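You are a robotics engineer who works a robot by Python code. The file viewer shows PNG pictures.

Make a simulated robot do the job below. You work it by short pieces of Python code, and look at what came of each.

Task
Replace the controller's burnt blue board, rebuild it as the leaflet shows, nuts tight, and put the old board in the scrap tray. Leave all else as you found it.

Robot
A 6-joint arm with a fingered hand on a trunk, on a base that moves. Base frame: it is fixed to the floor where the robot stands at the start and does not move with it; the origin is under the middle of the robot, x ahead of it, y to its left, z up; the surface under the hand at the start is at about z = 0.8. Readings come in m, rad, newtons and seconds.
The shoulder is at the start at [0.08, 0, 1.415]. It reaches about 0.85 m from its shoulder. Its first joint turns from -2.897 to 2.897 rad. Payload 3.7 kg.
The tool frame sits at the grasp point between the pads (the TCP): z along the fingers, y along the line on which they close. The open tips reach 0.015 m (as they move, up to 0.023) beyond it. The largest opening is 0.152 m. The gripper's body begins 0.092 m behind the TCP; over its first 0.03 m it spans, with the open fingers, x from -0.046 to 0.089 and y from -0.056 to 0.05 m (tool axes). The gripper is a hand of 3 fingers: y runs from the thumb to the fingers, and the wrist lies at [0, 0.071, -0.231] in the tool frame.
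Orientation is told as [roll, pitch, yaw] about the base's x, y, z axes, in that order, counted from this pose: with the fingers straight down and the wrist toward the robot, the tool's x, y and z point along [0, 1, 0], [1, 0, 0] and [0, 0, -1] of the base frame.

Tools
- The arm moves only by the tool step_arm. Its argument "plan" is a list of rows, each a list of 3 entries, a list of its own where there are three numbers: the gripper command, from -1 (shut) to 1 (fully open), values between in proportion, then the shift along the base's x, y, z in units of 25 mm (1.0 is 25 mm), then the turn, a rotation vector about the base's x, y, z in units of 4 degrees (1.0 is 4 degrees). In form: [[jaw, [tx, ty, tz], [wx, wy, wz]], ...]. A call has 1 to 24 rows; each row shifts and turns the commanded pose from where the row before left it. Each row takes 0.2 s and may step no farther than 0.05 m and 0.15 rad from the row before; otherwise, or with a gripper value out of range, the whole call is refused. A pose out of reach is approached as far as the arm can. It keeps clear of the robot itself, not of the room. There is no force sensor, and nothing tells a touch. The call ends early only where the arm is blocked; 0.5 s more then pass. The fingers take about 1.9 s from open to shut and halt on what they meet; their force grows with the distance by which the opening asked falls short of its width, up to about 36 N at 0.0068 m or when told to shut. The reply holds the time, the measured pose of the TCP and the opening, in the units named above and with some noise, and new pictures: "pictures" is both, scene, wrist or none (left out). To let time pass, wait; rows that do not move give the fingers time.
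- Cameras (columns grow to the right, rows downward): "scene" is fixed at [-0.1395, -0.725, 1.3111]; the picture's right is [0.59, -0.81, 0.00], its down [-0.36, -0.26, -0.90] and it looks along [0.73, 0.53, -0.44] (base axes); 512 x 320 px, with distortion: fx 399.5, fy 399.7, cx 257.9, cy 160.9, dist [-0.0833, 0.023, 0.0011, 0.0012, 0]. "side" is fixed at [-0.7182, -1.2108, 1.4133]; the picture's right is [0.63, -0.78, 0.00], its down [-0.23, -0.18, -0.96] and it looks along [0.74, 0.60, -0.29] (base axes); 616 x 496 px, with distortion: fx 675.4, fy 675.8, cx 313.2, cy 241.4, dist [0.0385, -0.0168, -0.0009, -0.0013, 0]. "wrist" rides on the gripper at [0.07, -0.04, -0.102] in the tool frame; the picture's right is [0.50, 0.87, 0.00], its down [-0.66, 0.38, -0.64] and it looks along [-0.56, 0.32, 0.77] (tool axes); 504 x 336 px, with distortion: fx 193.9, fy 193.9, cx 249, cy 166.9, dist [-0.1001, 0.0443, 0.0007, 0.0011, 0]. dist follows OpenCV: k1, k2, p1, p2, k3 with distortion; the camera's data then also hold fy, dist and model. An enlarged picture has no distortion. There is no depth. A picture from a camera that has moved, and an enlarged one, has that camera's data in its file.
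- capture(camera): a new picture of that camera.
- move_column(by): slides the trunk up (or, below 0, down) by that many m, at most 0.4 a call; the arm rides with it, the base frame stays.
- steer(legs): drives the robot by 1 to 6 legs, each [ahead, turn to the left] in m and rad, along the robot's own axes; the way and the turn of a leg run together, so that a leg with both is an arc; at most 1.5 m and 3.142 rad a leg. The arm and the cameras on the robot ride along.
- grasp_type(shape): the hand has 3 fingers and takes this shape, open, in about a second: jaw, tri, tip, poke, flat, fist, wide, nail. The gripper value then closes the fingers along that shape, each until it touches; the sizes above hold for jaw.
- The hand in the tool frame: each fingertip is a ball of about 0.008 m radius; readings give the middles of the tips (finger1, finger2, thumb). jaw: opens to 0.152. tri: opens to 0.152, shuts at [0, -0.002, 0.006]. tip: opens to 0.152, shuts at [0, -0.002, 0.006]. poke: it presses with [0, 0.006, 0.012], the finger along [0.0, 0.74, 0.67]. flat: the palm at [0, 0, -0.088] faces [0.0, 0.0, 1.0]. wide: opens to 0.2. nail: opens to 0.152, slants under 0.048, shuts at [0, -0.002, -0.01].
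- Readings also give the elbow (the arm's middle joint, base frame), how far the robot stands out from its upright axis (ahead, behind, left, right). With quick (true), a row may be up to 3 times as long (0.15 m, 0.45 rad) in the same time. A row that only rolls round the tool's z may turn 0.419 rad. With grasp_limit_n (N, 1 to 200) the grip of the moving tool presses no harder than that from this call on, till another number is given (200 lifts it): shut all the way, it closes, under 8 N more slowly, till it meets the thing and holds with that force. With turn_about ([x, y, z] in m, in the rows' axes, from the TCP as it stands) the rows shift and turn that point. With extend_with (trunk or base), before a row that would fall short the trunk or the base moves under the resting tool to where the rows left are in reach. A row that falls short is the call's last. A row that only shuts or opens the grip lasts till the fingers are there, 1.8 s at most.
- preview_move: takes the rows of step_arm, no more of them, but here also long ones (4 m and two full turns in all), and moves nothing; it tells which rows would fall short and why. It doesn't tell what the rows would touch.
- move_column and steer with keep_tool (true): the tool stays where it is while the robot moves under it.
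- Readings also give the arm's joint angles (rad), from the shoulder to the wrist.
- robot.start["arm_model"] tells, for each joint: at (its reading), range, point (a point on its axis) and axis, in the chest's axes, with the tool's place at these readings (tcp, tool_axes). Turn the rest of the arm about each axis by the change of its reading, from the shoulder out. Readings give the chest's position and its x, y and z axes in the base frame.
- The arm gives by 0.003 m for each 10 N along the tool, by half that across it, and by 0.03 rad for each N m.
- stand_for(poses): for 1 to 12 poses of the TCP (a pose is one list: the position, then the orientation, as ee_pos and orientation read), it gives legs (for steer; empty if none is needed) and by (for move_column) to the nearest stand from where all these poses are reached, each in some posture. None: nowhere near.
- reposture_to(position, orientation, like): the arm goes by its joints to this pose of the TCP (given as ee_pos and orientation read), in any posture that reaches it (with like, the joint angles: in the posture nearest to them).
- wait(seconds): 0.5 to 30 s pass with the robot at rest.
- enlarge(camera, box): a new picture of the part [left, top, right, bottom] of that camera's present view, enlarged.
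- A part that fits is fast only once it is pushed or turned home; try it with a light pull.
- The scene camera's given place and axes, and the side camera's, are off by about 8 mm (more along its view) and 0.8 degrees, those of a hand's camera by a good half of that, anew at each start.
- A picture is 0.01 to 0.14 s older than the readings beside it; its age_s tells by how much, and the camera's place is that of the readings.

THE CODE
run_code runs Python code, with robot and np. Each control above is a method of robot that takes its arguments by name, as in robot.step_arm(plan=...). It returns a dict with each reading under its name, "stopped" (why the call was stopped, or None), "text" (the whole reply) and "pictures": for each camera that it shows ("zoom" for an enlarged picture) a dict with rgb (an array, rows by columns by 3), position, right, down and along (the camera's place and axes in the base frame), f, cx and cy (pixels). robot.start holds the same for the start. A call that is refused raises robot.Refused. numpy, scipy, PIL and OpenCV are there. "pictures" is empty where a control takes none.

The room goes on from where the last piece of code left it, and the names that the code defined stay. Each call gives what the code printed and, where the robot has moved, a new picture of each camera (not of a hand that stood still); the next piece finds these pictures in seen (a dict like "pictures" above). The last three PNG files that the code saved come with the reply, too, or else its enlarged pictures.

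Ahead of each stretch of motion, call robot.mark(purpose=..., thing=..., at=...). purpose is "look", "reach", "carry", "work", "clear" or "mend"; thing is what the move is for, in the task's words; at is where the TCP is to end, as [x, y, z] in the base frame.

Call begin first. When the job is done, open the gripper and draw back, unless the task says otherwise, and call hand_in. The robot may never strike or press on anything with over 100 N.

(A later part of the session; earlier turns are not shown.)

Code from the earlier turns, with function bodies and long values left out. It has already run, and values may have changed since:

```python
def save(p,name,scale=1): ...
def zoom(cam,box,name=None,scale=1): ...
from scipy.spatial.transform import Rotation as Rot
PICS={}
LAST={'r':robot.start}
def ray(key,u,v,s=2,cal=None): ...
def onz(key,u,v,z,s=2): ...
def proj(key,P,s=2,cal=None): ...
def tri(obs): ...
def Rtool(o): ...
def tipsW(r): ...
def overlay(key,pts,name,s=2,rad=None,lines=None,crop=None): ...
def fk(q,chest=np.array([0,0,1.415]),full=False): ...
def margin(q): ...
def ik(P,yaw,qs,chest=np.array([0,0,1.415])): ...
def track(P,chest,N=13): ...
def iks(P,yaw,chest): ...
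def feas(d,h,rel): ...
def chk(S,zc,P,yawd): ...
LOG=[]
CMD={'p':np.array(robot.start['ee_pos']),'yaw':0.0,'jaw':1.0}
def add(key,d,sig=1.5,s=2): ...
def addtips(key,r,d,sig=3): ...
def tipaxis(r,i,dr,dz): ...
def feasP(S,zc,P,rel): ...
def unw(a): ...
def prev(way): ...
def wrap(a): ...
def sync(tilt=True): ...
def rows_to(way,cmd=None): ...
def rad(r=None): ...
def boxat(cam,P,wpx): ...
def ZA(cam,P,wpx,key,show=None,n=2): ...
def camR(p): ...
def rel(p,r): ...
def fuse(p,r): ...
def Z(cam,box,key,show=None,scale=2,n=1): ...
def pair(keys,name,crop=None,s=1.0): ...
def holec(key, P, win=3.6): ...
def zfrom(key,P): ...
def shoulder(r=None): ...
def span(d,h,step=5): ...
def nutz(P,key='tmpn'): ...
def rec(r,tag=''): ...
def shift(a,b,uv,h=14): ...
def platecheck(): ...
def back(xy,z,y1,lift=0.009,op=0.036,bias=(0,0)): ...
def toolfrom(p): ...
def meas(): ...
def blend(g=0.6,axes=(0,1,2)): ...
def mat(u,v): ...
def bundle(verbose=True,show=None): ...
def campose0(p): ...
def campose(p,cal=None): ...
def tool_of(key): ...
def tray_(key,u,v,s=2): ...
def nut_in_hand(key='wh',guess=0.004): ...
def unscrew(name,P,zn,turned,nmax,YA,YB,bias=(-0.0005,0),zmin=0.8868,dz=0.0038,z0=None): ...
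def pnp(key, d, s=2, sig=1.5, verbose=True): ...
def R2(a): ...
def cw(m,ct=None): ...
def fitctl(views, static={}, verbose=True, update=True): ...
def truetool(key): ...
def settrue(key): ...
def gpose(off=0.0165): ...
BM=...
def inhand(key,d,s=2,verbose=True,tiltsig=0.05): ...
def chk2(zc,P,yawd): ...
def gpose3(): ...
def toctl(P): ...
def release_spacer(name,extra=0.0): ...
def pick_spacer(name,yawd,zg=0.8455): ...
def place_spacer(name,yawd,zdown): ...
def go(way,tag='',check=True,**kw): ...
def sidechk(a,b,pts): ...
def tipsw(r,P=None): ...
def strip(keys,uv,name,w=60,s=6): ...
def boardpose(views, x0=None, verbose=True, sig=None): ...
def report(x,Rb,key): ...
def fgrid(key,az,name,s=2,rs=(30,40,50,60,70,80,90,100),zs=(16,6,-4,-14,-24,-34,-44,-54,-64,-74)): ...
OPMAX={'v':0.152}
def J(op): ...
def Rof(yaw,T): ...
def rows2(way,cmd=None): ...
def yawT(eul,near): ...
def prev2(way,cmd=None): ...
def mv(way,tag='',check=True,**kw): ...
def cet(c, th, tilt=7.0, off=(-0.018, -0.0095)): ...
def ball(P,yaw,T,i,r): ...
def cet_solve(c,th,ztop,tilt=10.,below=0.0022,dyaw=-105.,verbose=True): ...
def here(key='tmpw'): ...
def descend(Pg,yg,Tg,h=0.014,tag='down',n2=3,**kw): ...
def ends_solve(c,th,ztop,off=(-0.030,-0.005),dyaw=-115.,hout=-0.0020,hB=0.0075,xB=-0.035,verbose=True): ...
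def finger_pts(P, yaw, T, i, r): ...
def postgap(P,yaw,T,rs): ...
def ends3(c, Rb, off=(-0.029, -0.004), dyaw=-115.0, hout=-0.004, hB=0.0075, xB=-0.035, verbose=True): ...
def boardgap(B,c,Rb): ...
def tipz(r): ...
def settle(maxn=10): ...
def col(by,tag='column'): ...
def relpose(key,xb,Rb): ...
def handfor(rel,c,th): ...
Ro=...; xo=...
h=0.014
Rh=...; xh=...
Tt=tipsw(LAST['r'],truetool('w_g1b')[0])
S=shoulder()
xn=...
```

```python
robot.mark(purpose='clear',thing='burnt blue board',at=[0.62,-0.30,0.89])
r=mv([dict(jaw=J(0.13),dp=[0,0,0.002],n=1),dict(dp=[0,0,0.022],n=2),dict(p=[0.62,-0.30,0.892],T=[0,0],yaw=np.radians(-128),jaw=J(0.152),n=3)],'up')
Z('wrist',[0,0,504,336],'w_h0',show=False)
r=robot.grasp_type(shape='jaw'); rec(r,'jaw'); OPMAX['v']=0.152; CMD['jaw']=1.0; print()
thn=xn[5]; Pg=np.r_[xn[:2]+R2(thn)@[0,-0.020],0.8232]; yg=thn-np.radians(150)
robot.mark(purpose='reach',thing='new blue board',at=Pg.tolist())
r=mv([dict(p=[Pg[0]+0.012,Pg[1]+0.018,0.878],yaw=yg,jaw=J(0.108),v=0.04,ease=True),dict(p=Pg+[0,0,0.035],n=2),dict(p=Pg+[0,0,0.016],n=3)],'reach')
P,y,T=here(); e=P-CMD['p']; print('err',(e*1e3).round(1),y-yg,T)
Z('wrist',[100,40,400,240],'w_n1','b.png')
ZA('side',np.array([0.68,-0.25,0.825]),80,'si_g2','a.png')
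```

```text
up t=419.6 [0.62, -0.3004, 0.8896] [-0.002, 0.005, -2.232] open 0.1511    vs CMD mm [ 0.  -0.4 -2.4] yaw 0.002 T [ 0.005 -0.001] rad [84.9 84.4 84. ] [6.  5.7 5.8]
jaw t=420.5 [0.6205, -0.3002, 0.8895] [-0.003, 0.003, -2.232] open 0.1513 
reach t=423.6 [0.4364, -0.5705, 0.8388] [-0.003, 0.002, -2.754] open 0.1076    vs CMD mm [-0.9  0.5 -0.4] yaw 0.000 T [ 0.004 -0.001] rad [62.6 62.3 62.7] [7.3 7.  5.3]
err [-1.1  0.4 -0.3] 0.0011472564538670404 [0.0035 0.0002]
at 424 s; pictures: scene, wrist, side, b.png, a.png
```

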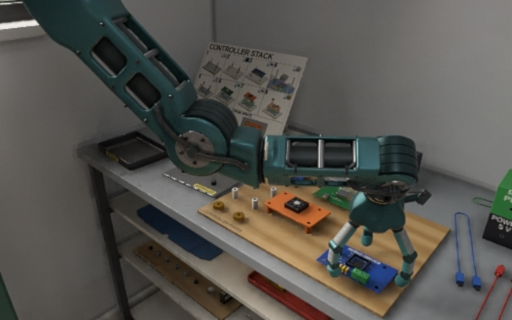

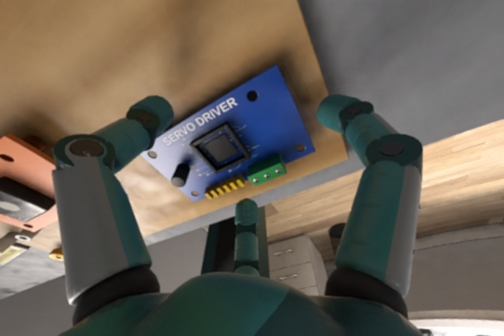

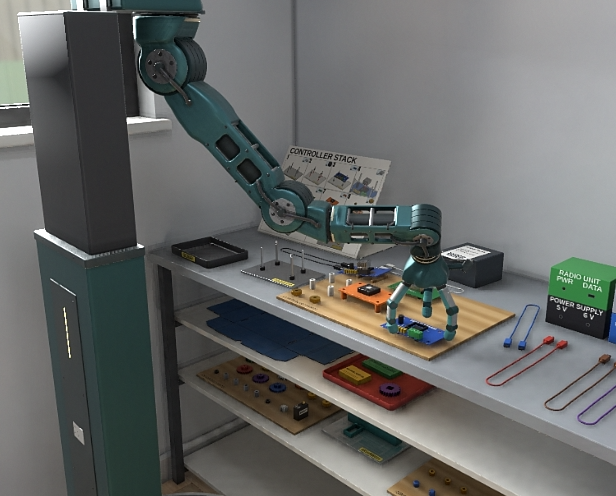

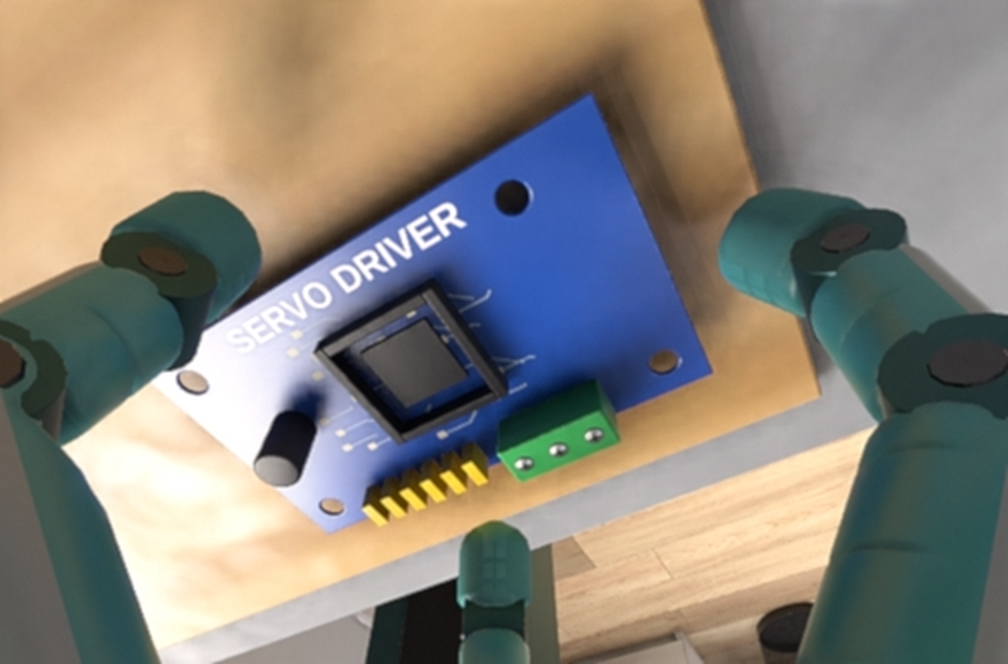

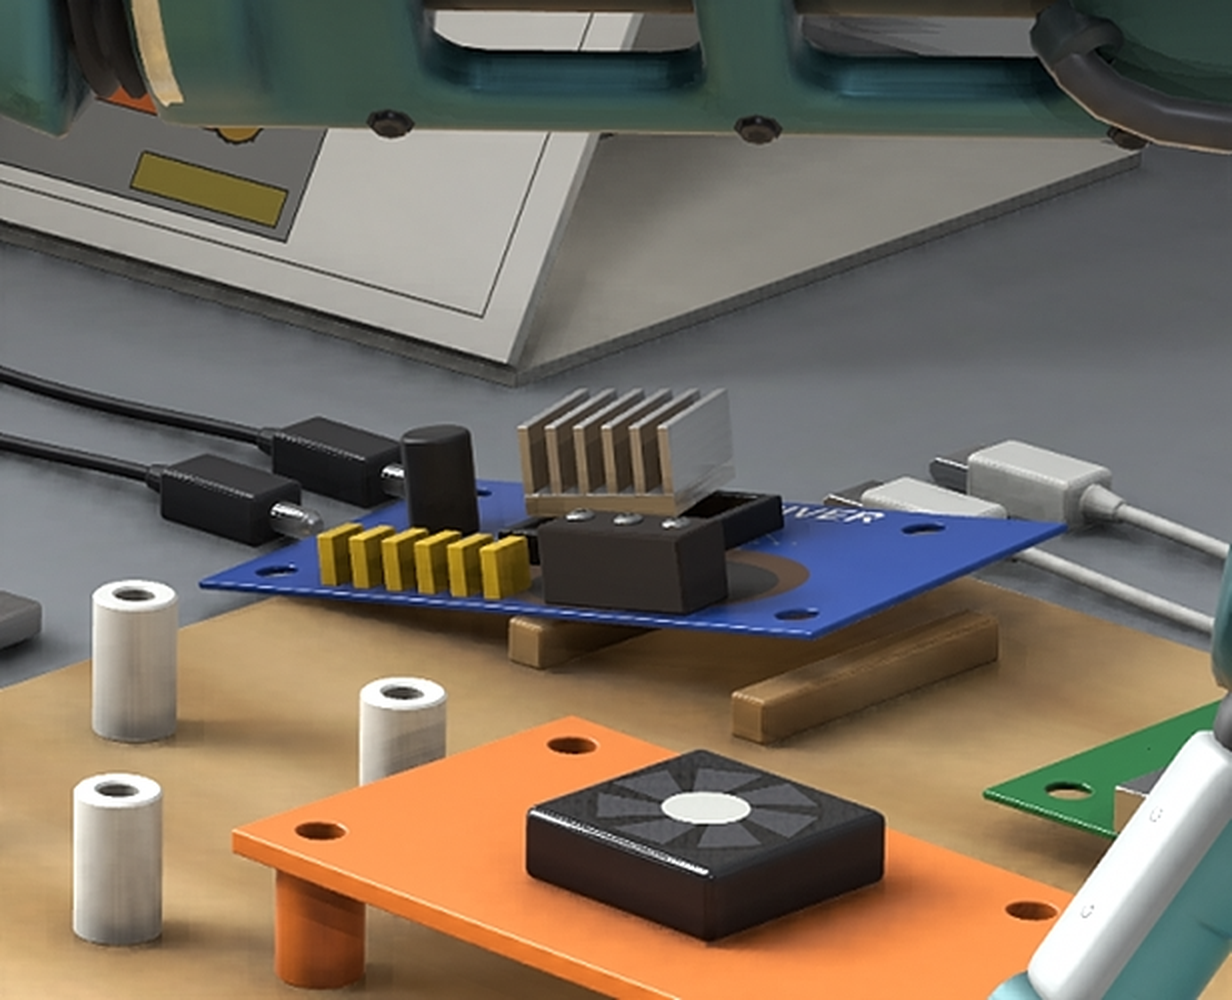

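```python
Z('scene',[190,150,400,281],'sc_h1','a.png')
Z('side',[290,250,450,345],'si_h1','b.png')
Z('wrist',[0,100,150,260],'w_h1','c.png')
print(LAST['r']['text'])
```

```text
clock: 423.6
ee_pos: [0.4364, -0.5705, 0.8388]
orientation: [-0.003, 0.002, -2.754]
opening: 0.1076
shape: jaw
fingertips: [[0.0545, 0.0307, 0.0073], [-0.0543, 0.0306, 0.007], [-0.0001, -0.0627, 0.0053]]
joint angles: [0.93, 0.595, 0.0, 1.021, 0.698, -1.555, 1.663]
elbow: [0.2464, -0.3639, 1.092]
joints allow a turn about the tool's z of: [1.222, -0.698]
trunk travel left (down, up): [-0.717, 0.123]
robot x, y, heading: [0.0743, -0.1545, -0.172]
stands out: [0.528, 0.268, 0.304, 0.446]
chest position: [0.0728, -0.1542, 1.3562]
chest axes: [[0.9857, -0.1683, 0.0], [0.1683, 0.9857, 0.0003], [-0.0001, -0.0003, 1.0]]
at 424 s; pictures: a.png, b.png, c.png
```

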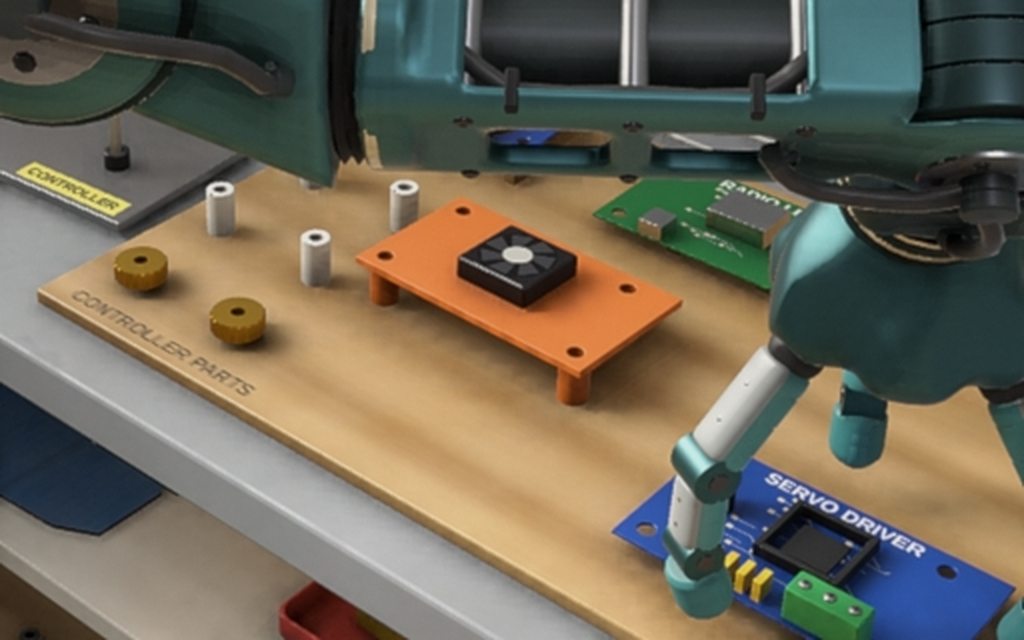

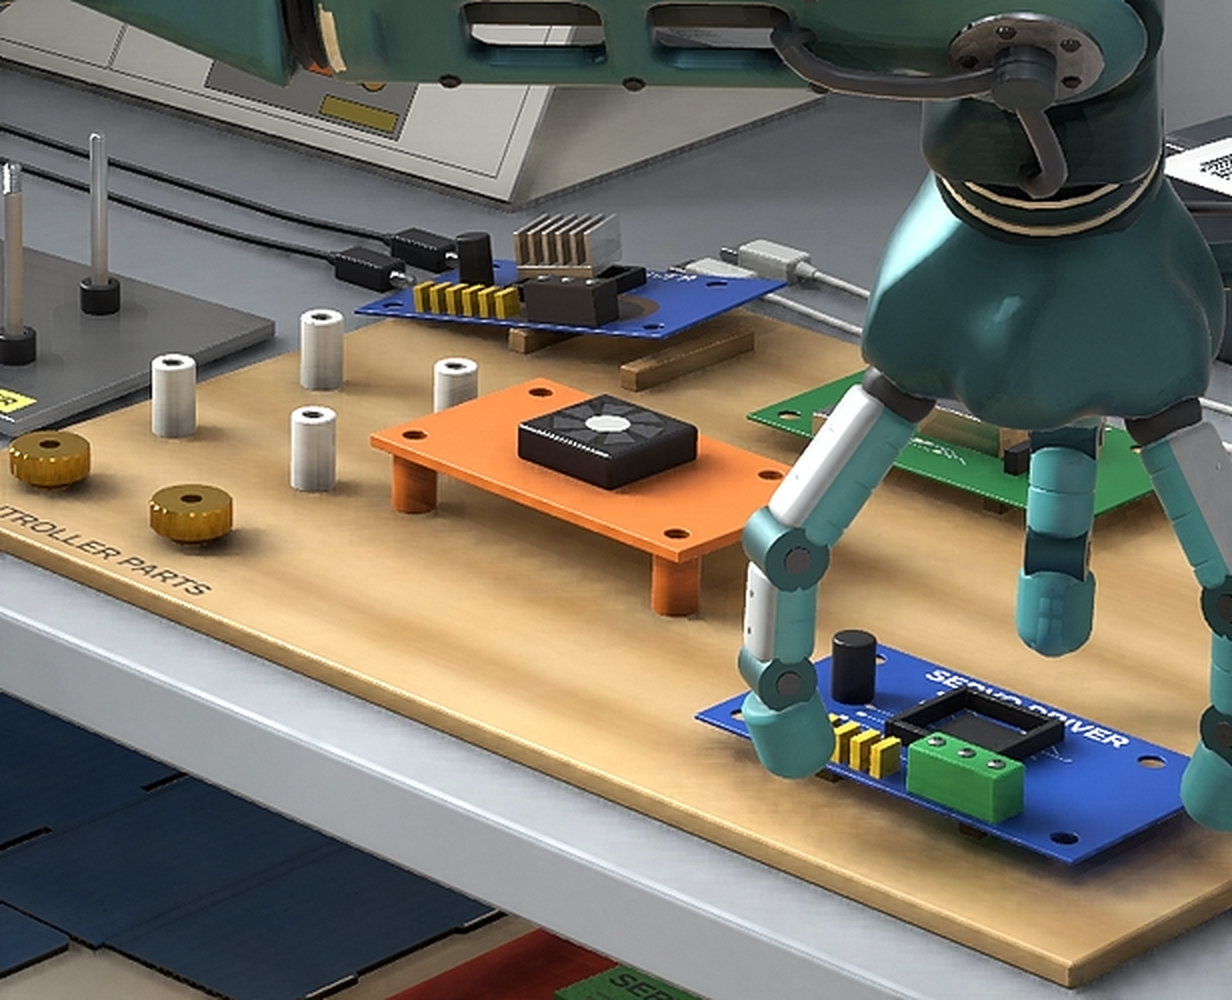

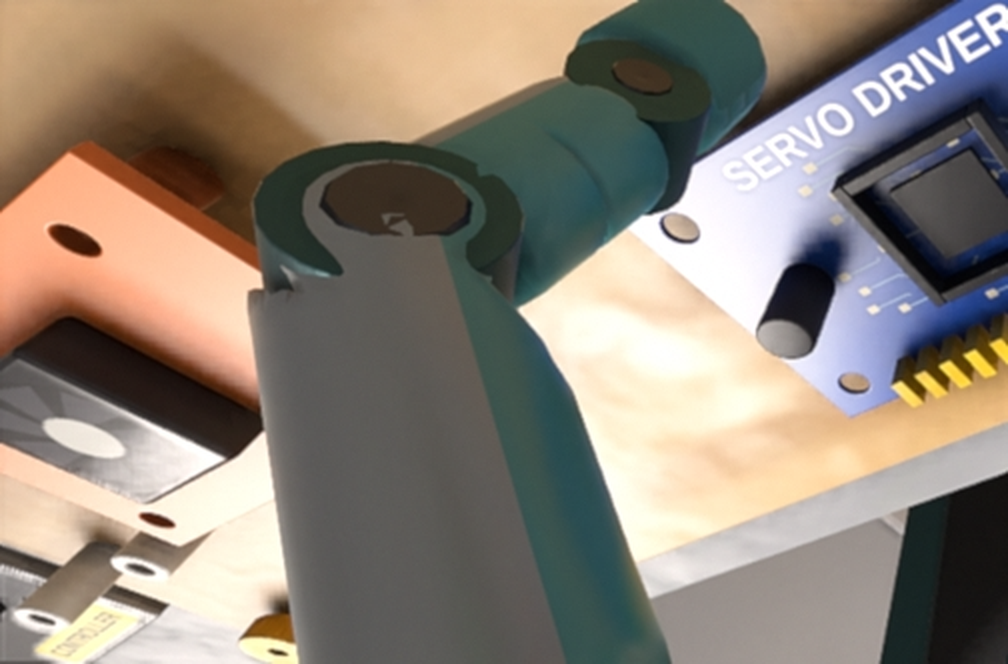

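```python
xor,Ror=boardpose({'sc_h1':dict(cFL=(356,257),cFR=(581,371),cBR=(683,300),cBL=(464,197),hFL=(385,256),hFR=(575,352),hBR=(627,288),hBL=(462,211)),'si_h1':dict(cFL=(371,434),cFR=(680,553),hFL=(414,435),hFR=(676,534),hBL=(540,392),hBR=(772,475))},x0=np.r_[0.5,-0.39,0.832,0,0,-0.13])
old=[np.r_[np.array([0.453,-0.394])+R2(np.radians(-7.5))@BM[n][:2],0.832] for n in ['cFL','cFR','cBR','cBL','cFL']]
new=[xor[:3]+Ror@BM[n] for n in ['cFL','cFR','cBR','cBL','cFL']]
overlay('w_h0',[],'a.png',lines=[old,new])
```

```text
centre [ 0.5251 -0.3742  0.8322] rpy deg [ 0.05 -0.28 -9.26] rms 0.6 sd [0.97 0.62 0.57 0.18 0.31 0.18]
at 424 s; pictures: a.png
```

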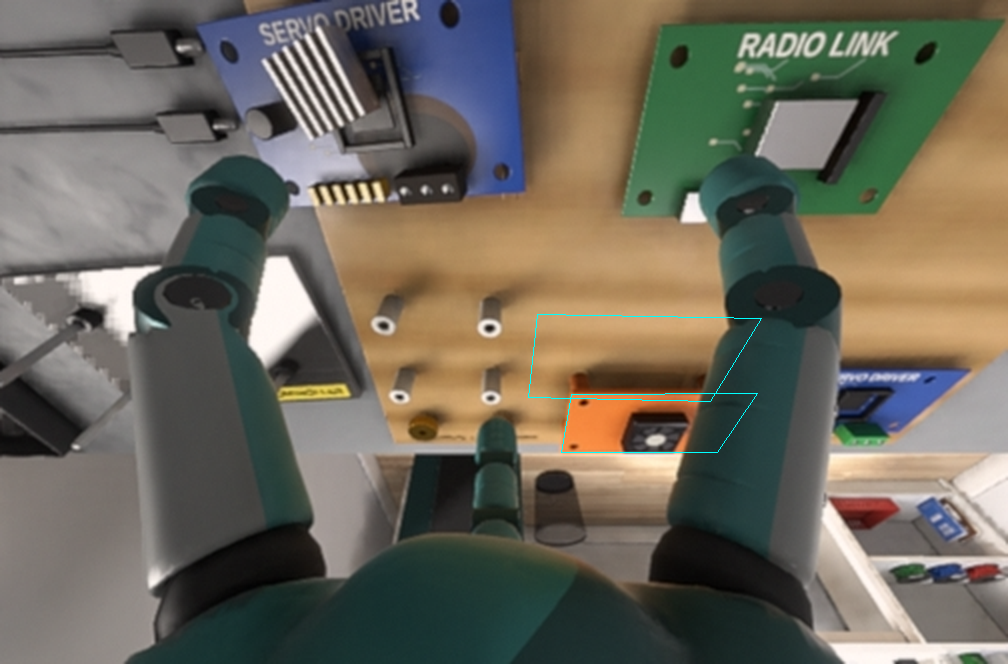

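```python
ORANGE=xor.copy()
wv=dict(hBR=(514,197),hFR=(665,361),hFL=(332,506),hBL=(192,381),cBR=(591,94),cFR=(711,374),cFL=(329,533))
xw,Rw=boardpose({'w_n1':wv},x0=xn)
print(inhand('w_n1',wv,tiltsig=0.003))
P,E=truetool('w_n1'); print(P,Pg)
```

```text
centre [ 0.4413 -0.5508  0.8176] rpy deg [-0.09  0.47 -7.76] rms 0.8 sd [0.24 0.18 0.48 0.35 0.54 0.16]
board in hand (board axes, from TCP) mm [  2.38  20.19 -21.31] rot deg [-0.12  0.1  -0.07] rms 1.3 sd [0.14 0.11 0.26 0.14 0.15 0.1 ]
[ 0.0024  0.0202 -0.0213 -0.0022  0.0017 -0.0013]
[ 0.4362 -0.5706  0.8389] [ 0.4373 -0.571   0.8232]
at 424 s; pictures: none, as the robot has not moved
```

```python
r=mv([dict(dp=[0.0018,-0.0002,-0.0158],n=4)],'down')
Z('wrist',[100,40,400,240],'w_n2','b.png',n=2); print(truetool('w_n2'))
ZA('side',np.array([0.44,-0.551,0.82]),100,'si_n2','a.png')
```

```text
down t=424.6 [0.44, -0.5713, 0.825] [-0.001, 0.002, -2.753] open 0.1071    vs CMD mm [ 0.9 -0.1  1.6] yaw 0.001 T [ 0.002 -0.001] rad [61.1 62.3 62.7] [7.2 7.  5.3]
(array([ 0.4397, -0.571 ,  0.8249]), array([-0.0015,  0.0013, -2.7532]))
at 425 s; pictures: scene, wrist, side, b.png, a.png
```

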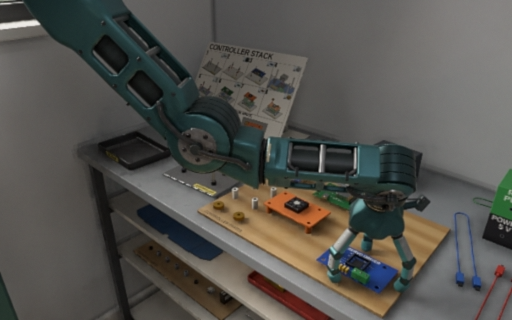

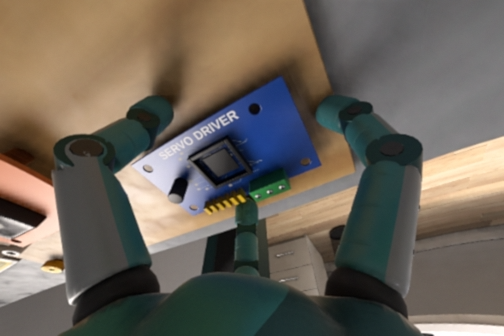

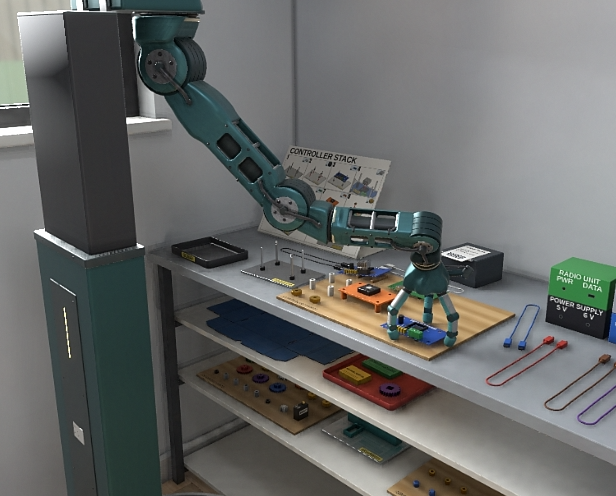

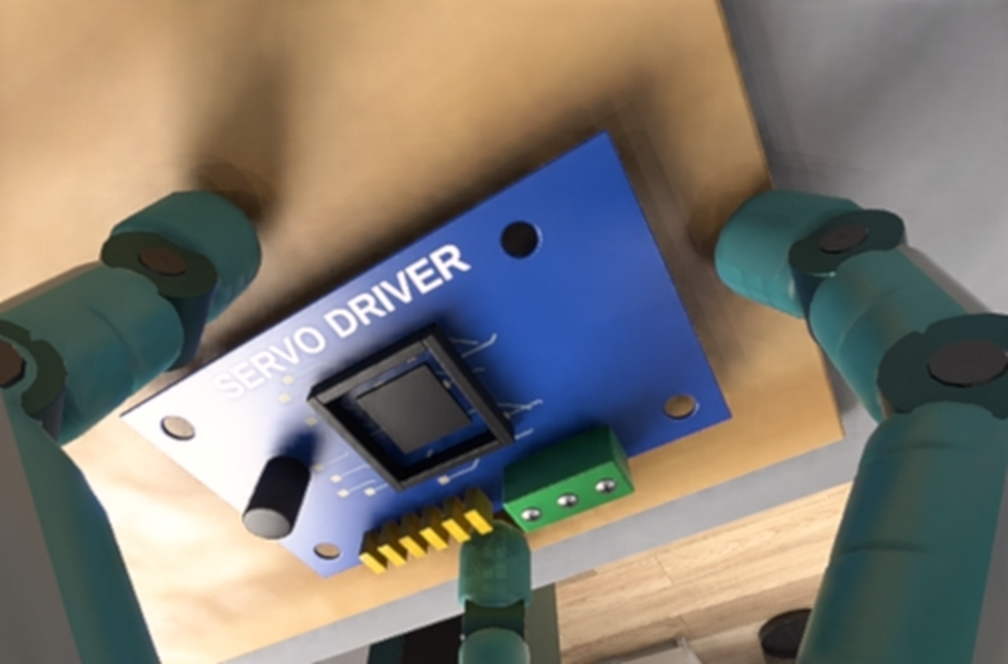

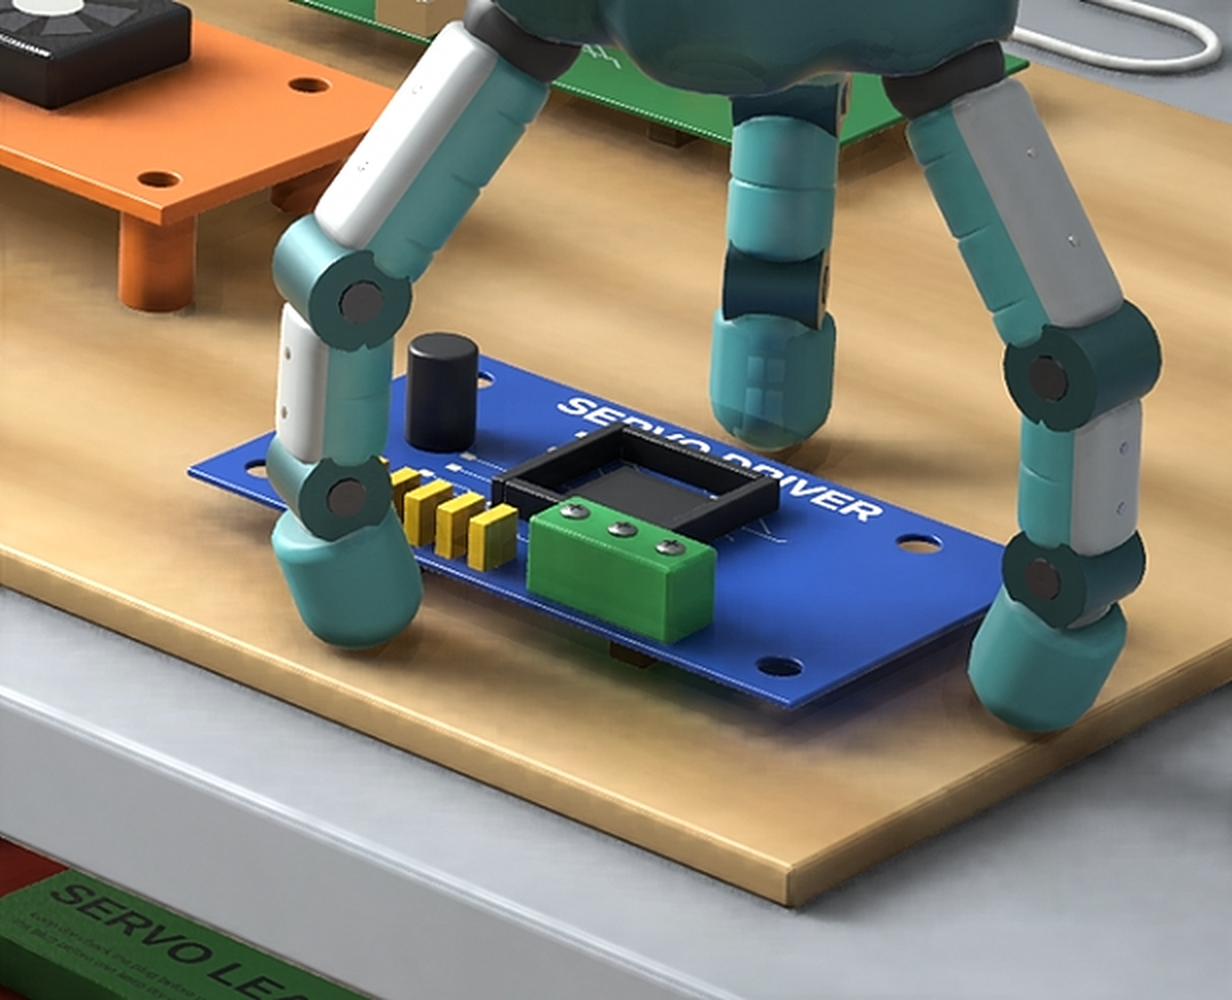

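```python
wv=dict(hBR=(521,239),hFR=(681,407),hFL=(327,551),hBL=(178,428),cBR=(606,130),cFR=(732,417),cFL=(324,577),cBL=(120,414))
inhand('w_n2',wv,tiltsig=0.003); inhand('w_n2',wv)
Tt=tipsw(LAST['r'],truetool('w_n2')[0]); print(Tt); Tp=Tt.copy(); Tp[:,2]=0.8077
overlay('si_n2',list(Tt),'a.png',s=2,rad=0.008,lines=[[a,b] for a,b in zip(Tt,Tp)])
```

```text
board in hand (board axes, from TCP) mm [-0.66 20.4  -6.19] rot deg [-0.16  0.25  0.07] rms 1.1 sd [0.12 0.1  0.2  0.13 0.14 0.09]
board in hand (board axes, from TCP) mm [-0.65 20.43 -6.18] rot deg [-0.24  0.67  0.11] rms 1.0 sd [0.14 0.1  0.23 0.2  0.25 0.1 ]
[[ 0.431  -0.6315  0.8176]
 [ 0.3908 -0.5324  0.8179]
 [ 0.4977 -0.5472  0.8197]]
at 425 s; pictures: a.png
```

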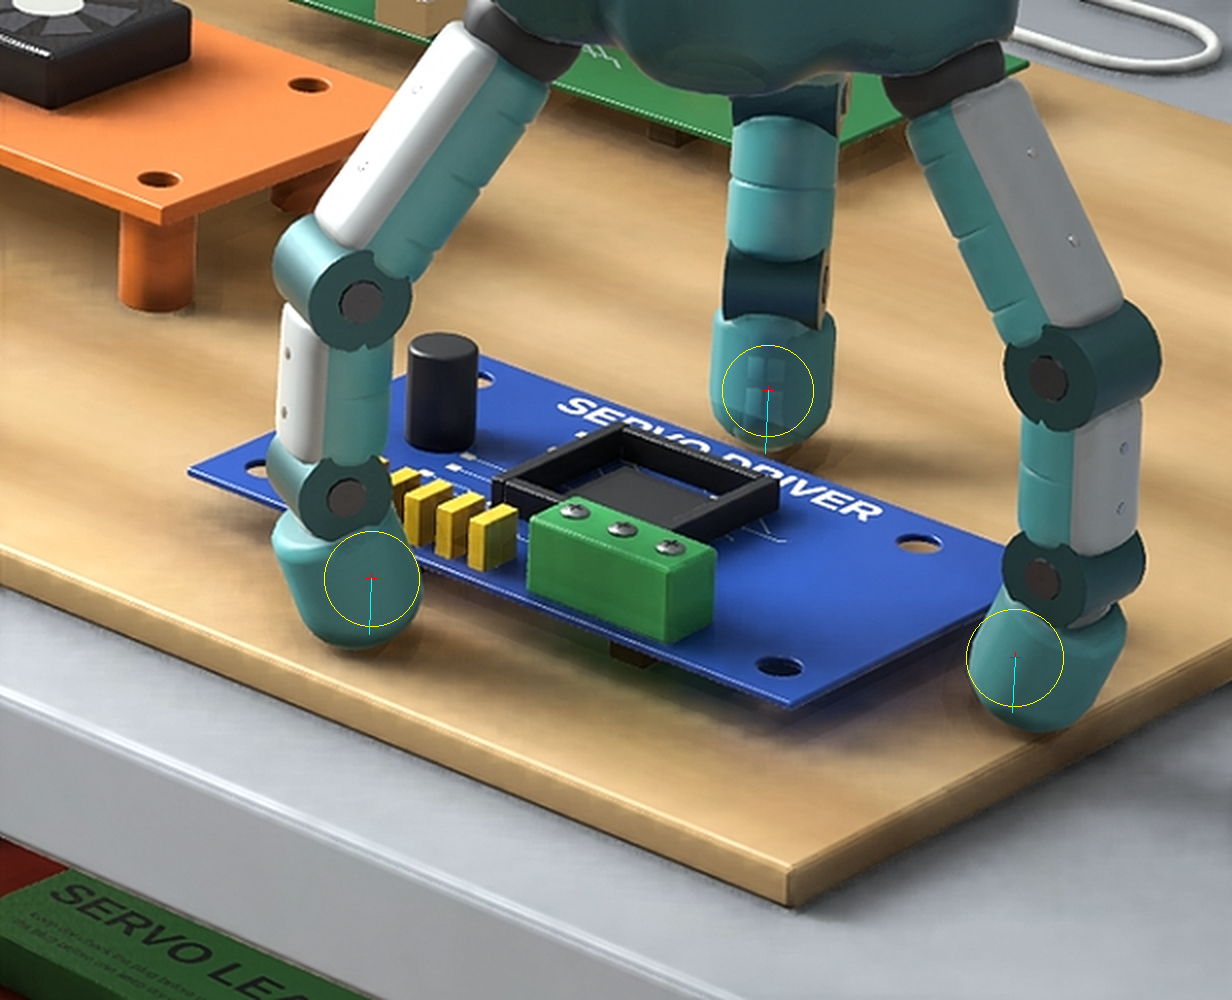

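```python
r=mv([dict(jaw=J(0.082),n=1),dict(n=2)],'close',grasp_limit_n=5)
print(r['fingertips'])
Z('wrist',[100,40,400,240],'w_n3','b.png',n=2); print(truetool('w_n3'))
ZA('side',np.array([0.44,-0.551,0.82]),100,'si_n3','a.png')
NP=dict(FL=(200,468),FR=(789,700),BR=(1055,570),cap=(442,350),term=(620,530),fr=(630,440))
sidechk('si_n2','si_n3',NP)
```

```text
close t=425.8 [0.4395, -0.5713, 0.8248] [-0.001, 0.001, -2.753] open 0.0838    vs CMD mm [ 0.4 -0.1  1.4] yaw 0.001 T [ 0.001 -0.001] rad [48.4 50.5 50.7] [6.  6.4 5.5]
[[0.0422, 0.0237, 0.006], [-0.0436, 0.0255, 0.0064], [0.0001, -0.0507, 0.0055]]
(array([ 0.4388, -0.5708,  0.8242]), array([-0.001 ,  0.0002, -2.7525]))
{'FL': [-2.75, -4.24, 0.96], 'FR': [-7.41, -4.17, 0.94], 'BR': [-11.31, 0.88, 0.63], 'cap': [0.58, -2.94, 0.88], 'term': [-6.09, -4.14, 0.96], 'fr': [-2.59, -3.31, 0.96]}
at 426 s; pictures: scene, wrist, side, b.png, a.png
```

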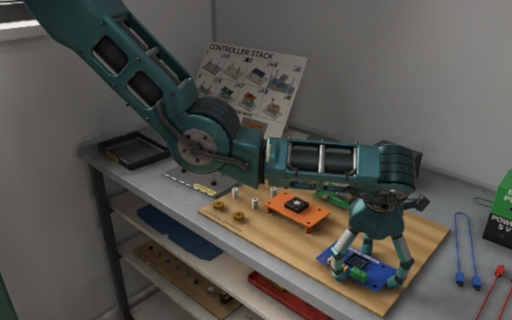

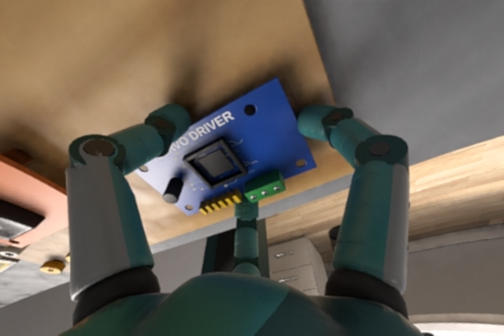

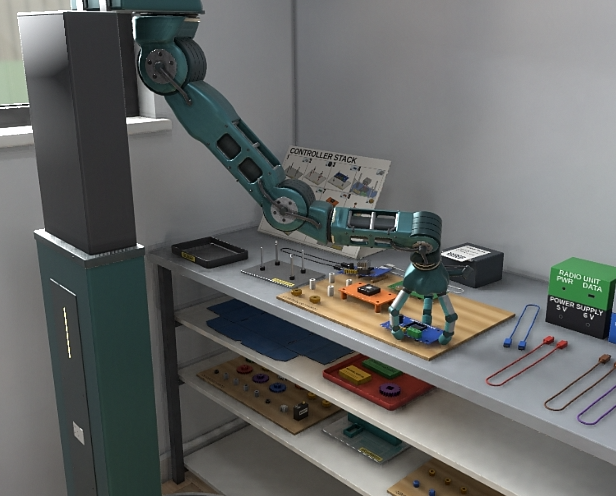

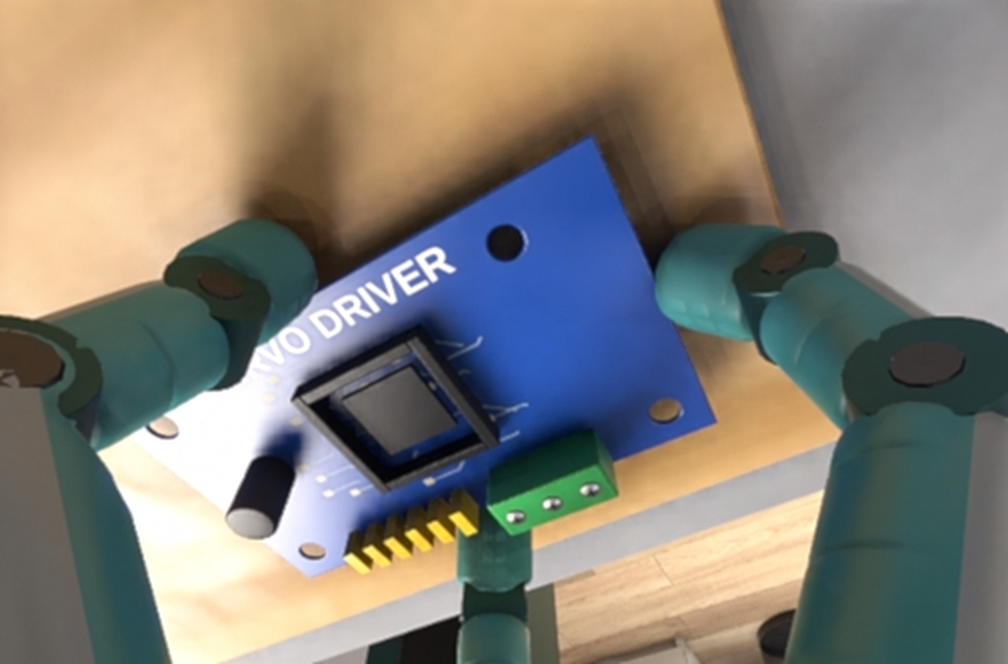

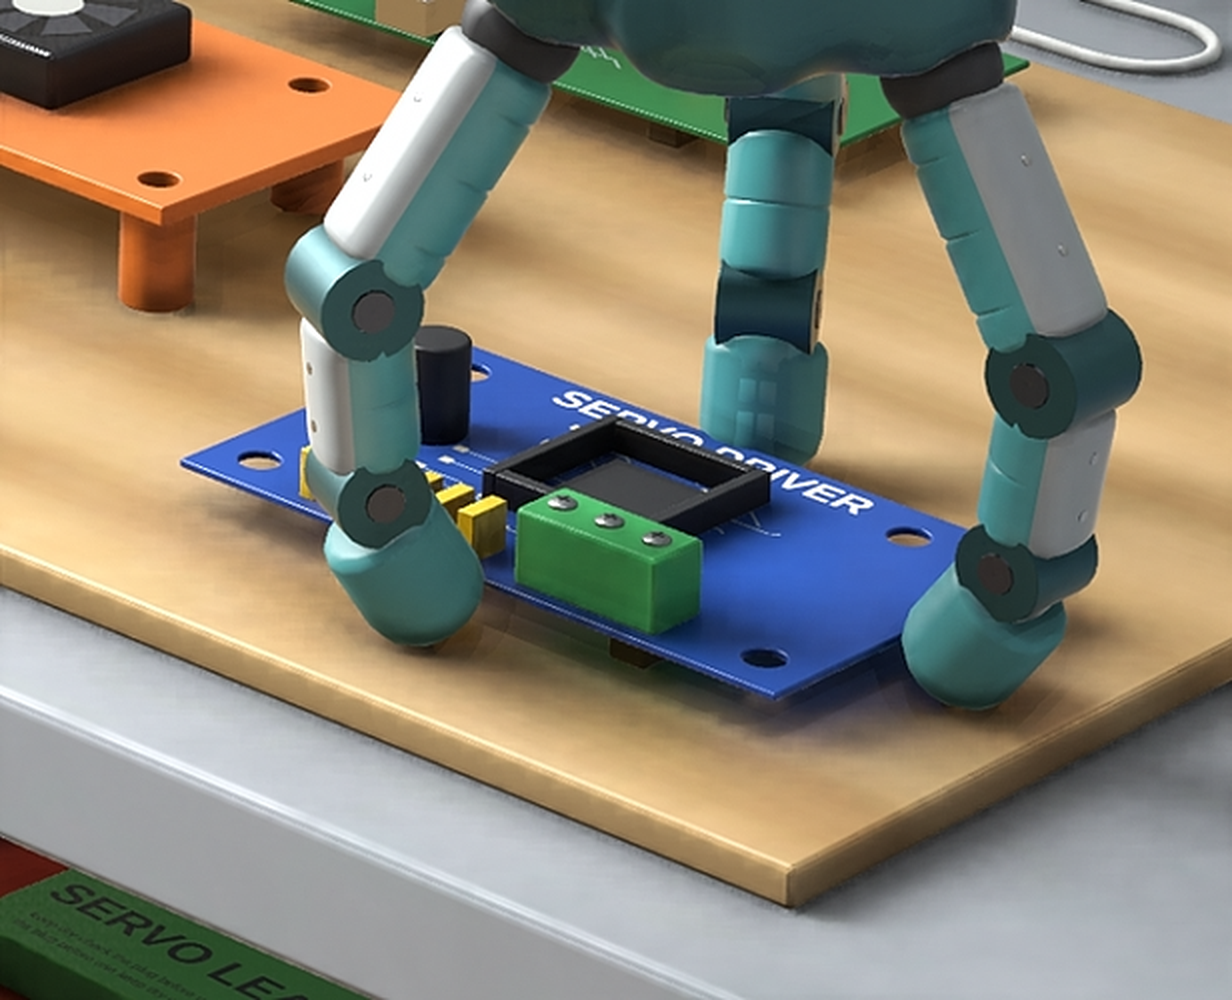

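```python
robot.mark(purpose='carry',thing='new blue board',at=[0.5604,-0.099,0.8255])
r=mv([dict(dp=[0,0,0.012],n=3)],'lift')
Z('wrist',[100,40,400,240],'w_n4','b.png',n=2); print(truetool('w_n4'))
ZA('side',np.array([0.44,-0.551,0.82]),100,'si_n4','a.png')
NW=dict(hBR=(507,243),hFR=(666,411),hFL=(312,550),cBR=(585,150),term=(552,505),cap=(255,510),fr=(415,345))
sidechk('w_n3','w_n4',NW)
```

```text
lift t=426.9 [0.4392, -0.5722, 0.833] [-0.001, 0.002, -2.753] open 0.0814    vs CMD mm [ 0.1 -1.  -2.4] yaw 0.001 T [ 0.002 -0.001] rad [46.3 49.  50.7] [6.2 7.  5.5]
(array([ 0.4388, -0.5717,  0.8334]), array([-0.001 ,  0.0015, -2.7527]))
{'hBR': [-4.63, 6.19, 0.94], 'hFR': [-6.25, -1.28, 0.89], 'hFL': [0.82, -10.4, 0.54], 'cBR': [-5.02, 9.52, 0.85], 'term': [-4.34, -3.38, 0.88], 'cap': [1.65, -4.16, 0.95], 'fr': [-3.32, 2.73, 0.88]}
at 427 s; pictures: scene, wrist, side, b.png, a.png
```

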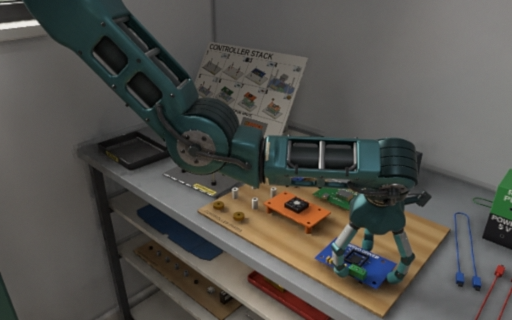

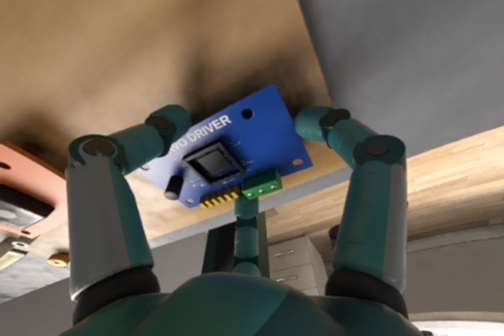

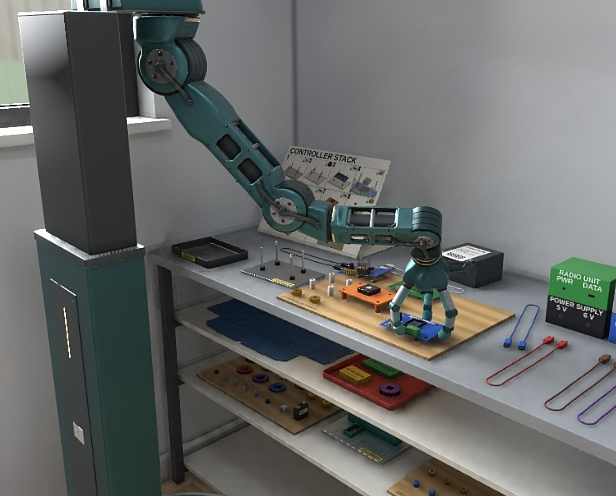

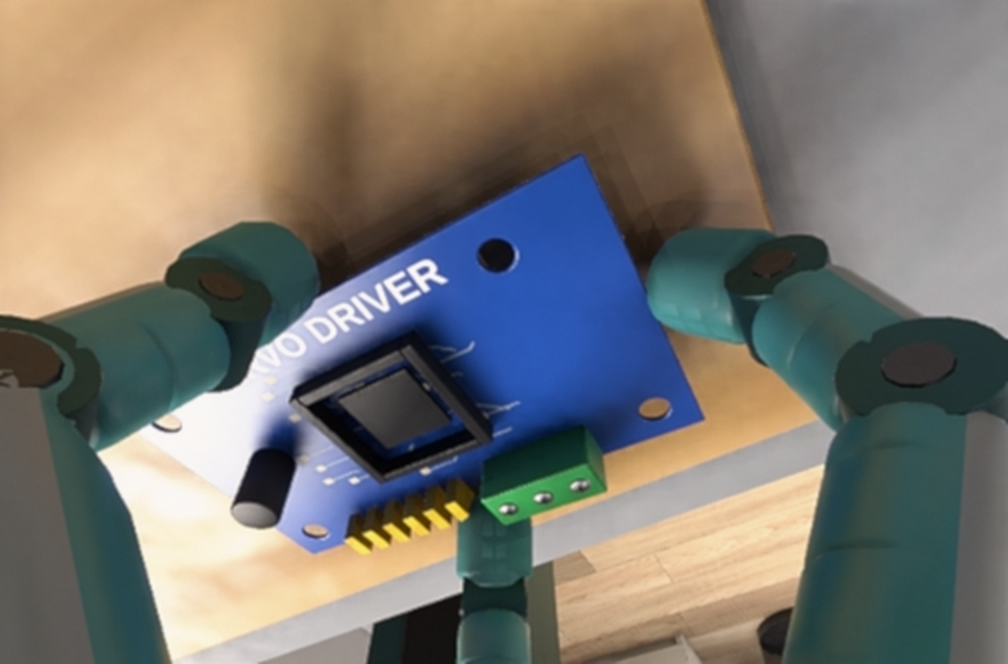

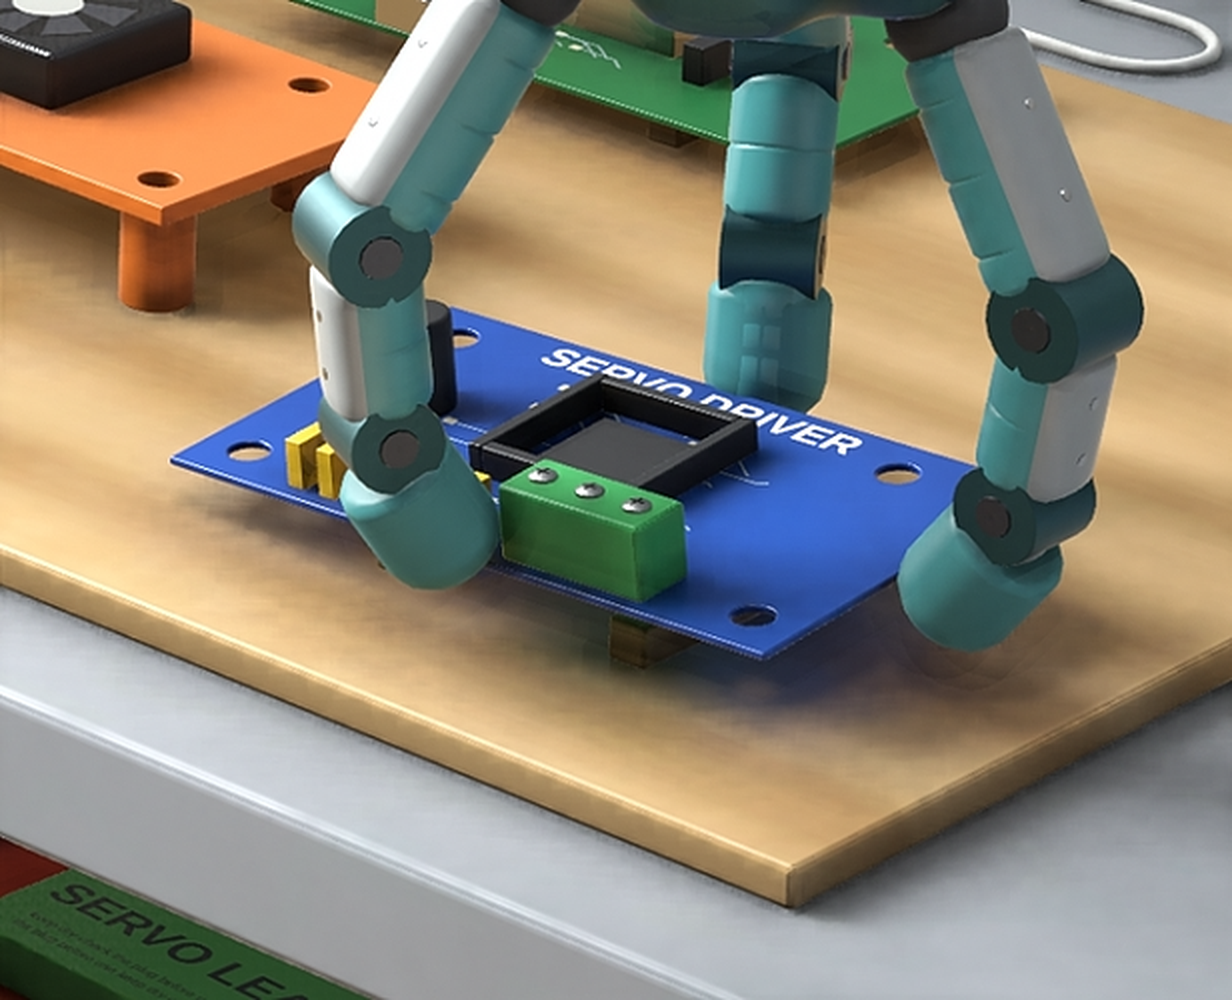

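```python
def tipsb(key,x,R):
    Tt=tipsw(PICS[key]['r'],truetool(key)[0]); print('tips in board',((Tt-x[:3])@R*1e3).round(1).tolist())
for wk,wv,sk,sv in [('w_n3',dict(hBR=(507,243),hFR=(666,411),hFL=(312,550),cBR=(592,136),cFR=(717,422),cFL=(309,577)),'si_n3',dict(cFL=(180,461),cFR=(776,694),hFL=(259,460),hFR=(766,658),hBR=(909,537))),
   ('w_n4',dict(hBR=(498,255),hFR=(655,409),hFL=(315,531),cBR=(582,154),cFR=(705,419),cFL=(312,555)),'si_n4',dict(cFL=(169,460),cFR=(764,655),hFL=(248,450),hFR=(753,615),hBR=(899,473)))]:
    x_,R_=boardpose({wk:wv},x0=xn); tipsb(wk,x_,R_); boardpose({sk:sv},x0=xn)
```

```text
centre [ 0.4426 -0.5475  0.818 ] rpy deg [-0.14  0.65 -8.5 ] rms 0.4 sd [0.39 0.22 0.83 0.31 0.9  0.17]
tips in board [[0.9, -72.0, -0.1], [-44.6, 0.8, -0.7], [43.3, 2.3, 1.2]]
centre [ 0.4385 -0.5503  0.8187] rpy deg [-0.29 -0.06 -8.49] rms 0.5 sd [3.42 2.03 1.78 0.18 0.3  0.24]
centre [ 0.4421 -0.5458  0.8237] rpy deg [-2.99 -4.23 -8.33] rms 0.4 sd [0.4  0.25 0.79 0.3  0.72 0.19]
tips in board [[1.2, -72.4, -0.4], [-41.7, -1.8, 5.7], [44.3, -0.4, 1.0]]
centre [ 0.434  -0.5504  0.8274] rpy deg [-3.42 -5.3  -8.55] rms 0.7 sd [3.56 2.11 1.84 0.17 0.31 0.23]
at 427 s; pictures: none, as the robot has not moved
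```

```python
S=shoulder()
print([chk(S,1.356,np.array(P),yd) for P,yd in [([0.451,-0.505,0.833],-98),([0.451,-0.505,0.87],-98),([0.5,-0.3,0.915],-96),([0.55,-0.1,0.915],-95),([0.568,-0.036,0.915],-93.5),([0.568,-0.036,0.835],-93.5)]])
robot.mark(purpose='mend',thing='new blue board',at=[0.451,-0.505,0.8335])
r=mv([dict(dp=[0,0,-0.0105],n=3),dict(jaw=J(0.10),n=1)],'set back')
Z('wrist',[100,40,400,240],'w_n5','b.png',n=2)
ZA('side',np.array([0.44,-0.551,0.82]),100,'si_n5','a.png')
ZA('scene',np.array([0.44,-0.551,0.82]),110,'sc_n5','c.png')
```

```text
['NO(rel-49 m-0.01 e0.85)', 'NO(rel-49 m-0.14 e1.03)', 'NO(rel-75 m-0.22 e1.73)', 'ok(rel-104 m0.10 e1.74)', 'ok(rel-111 m0.20 e1.63)', 'ok(rel-111 m0.42 e1.40)']
set back t=428.8 [0.4408, -0.5718, 0.824] [-0.003, 0.002, -2.753] open 0.1006    vs CMD mm [ 1.7 -0.6 -0.9] yaw 0.001 T [ 0.004 -0.001] rad [59.2 60.3 57.6] [6.  5.6 5.6]
at 429 s; pictures: scene, wrist, side, b.png, a.png, c.png
```

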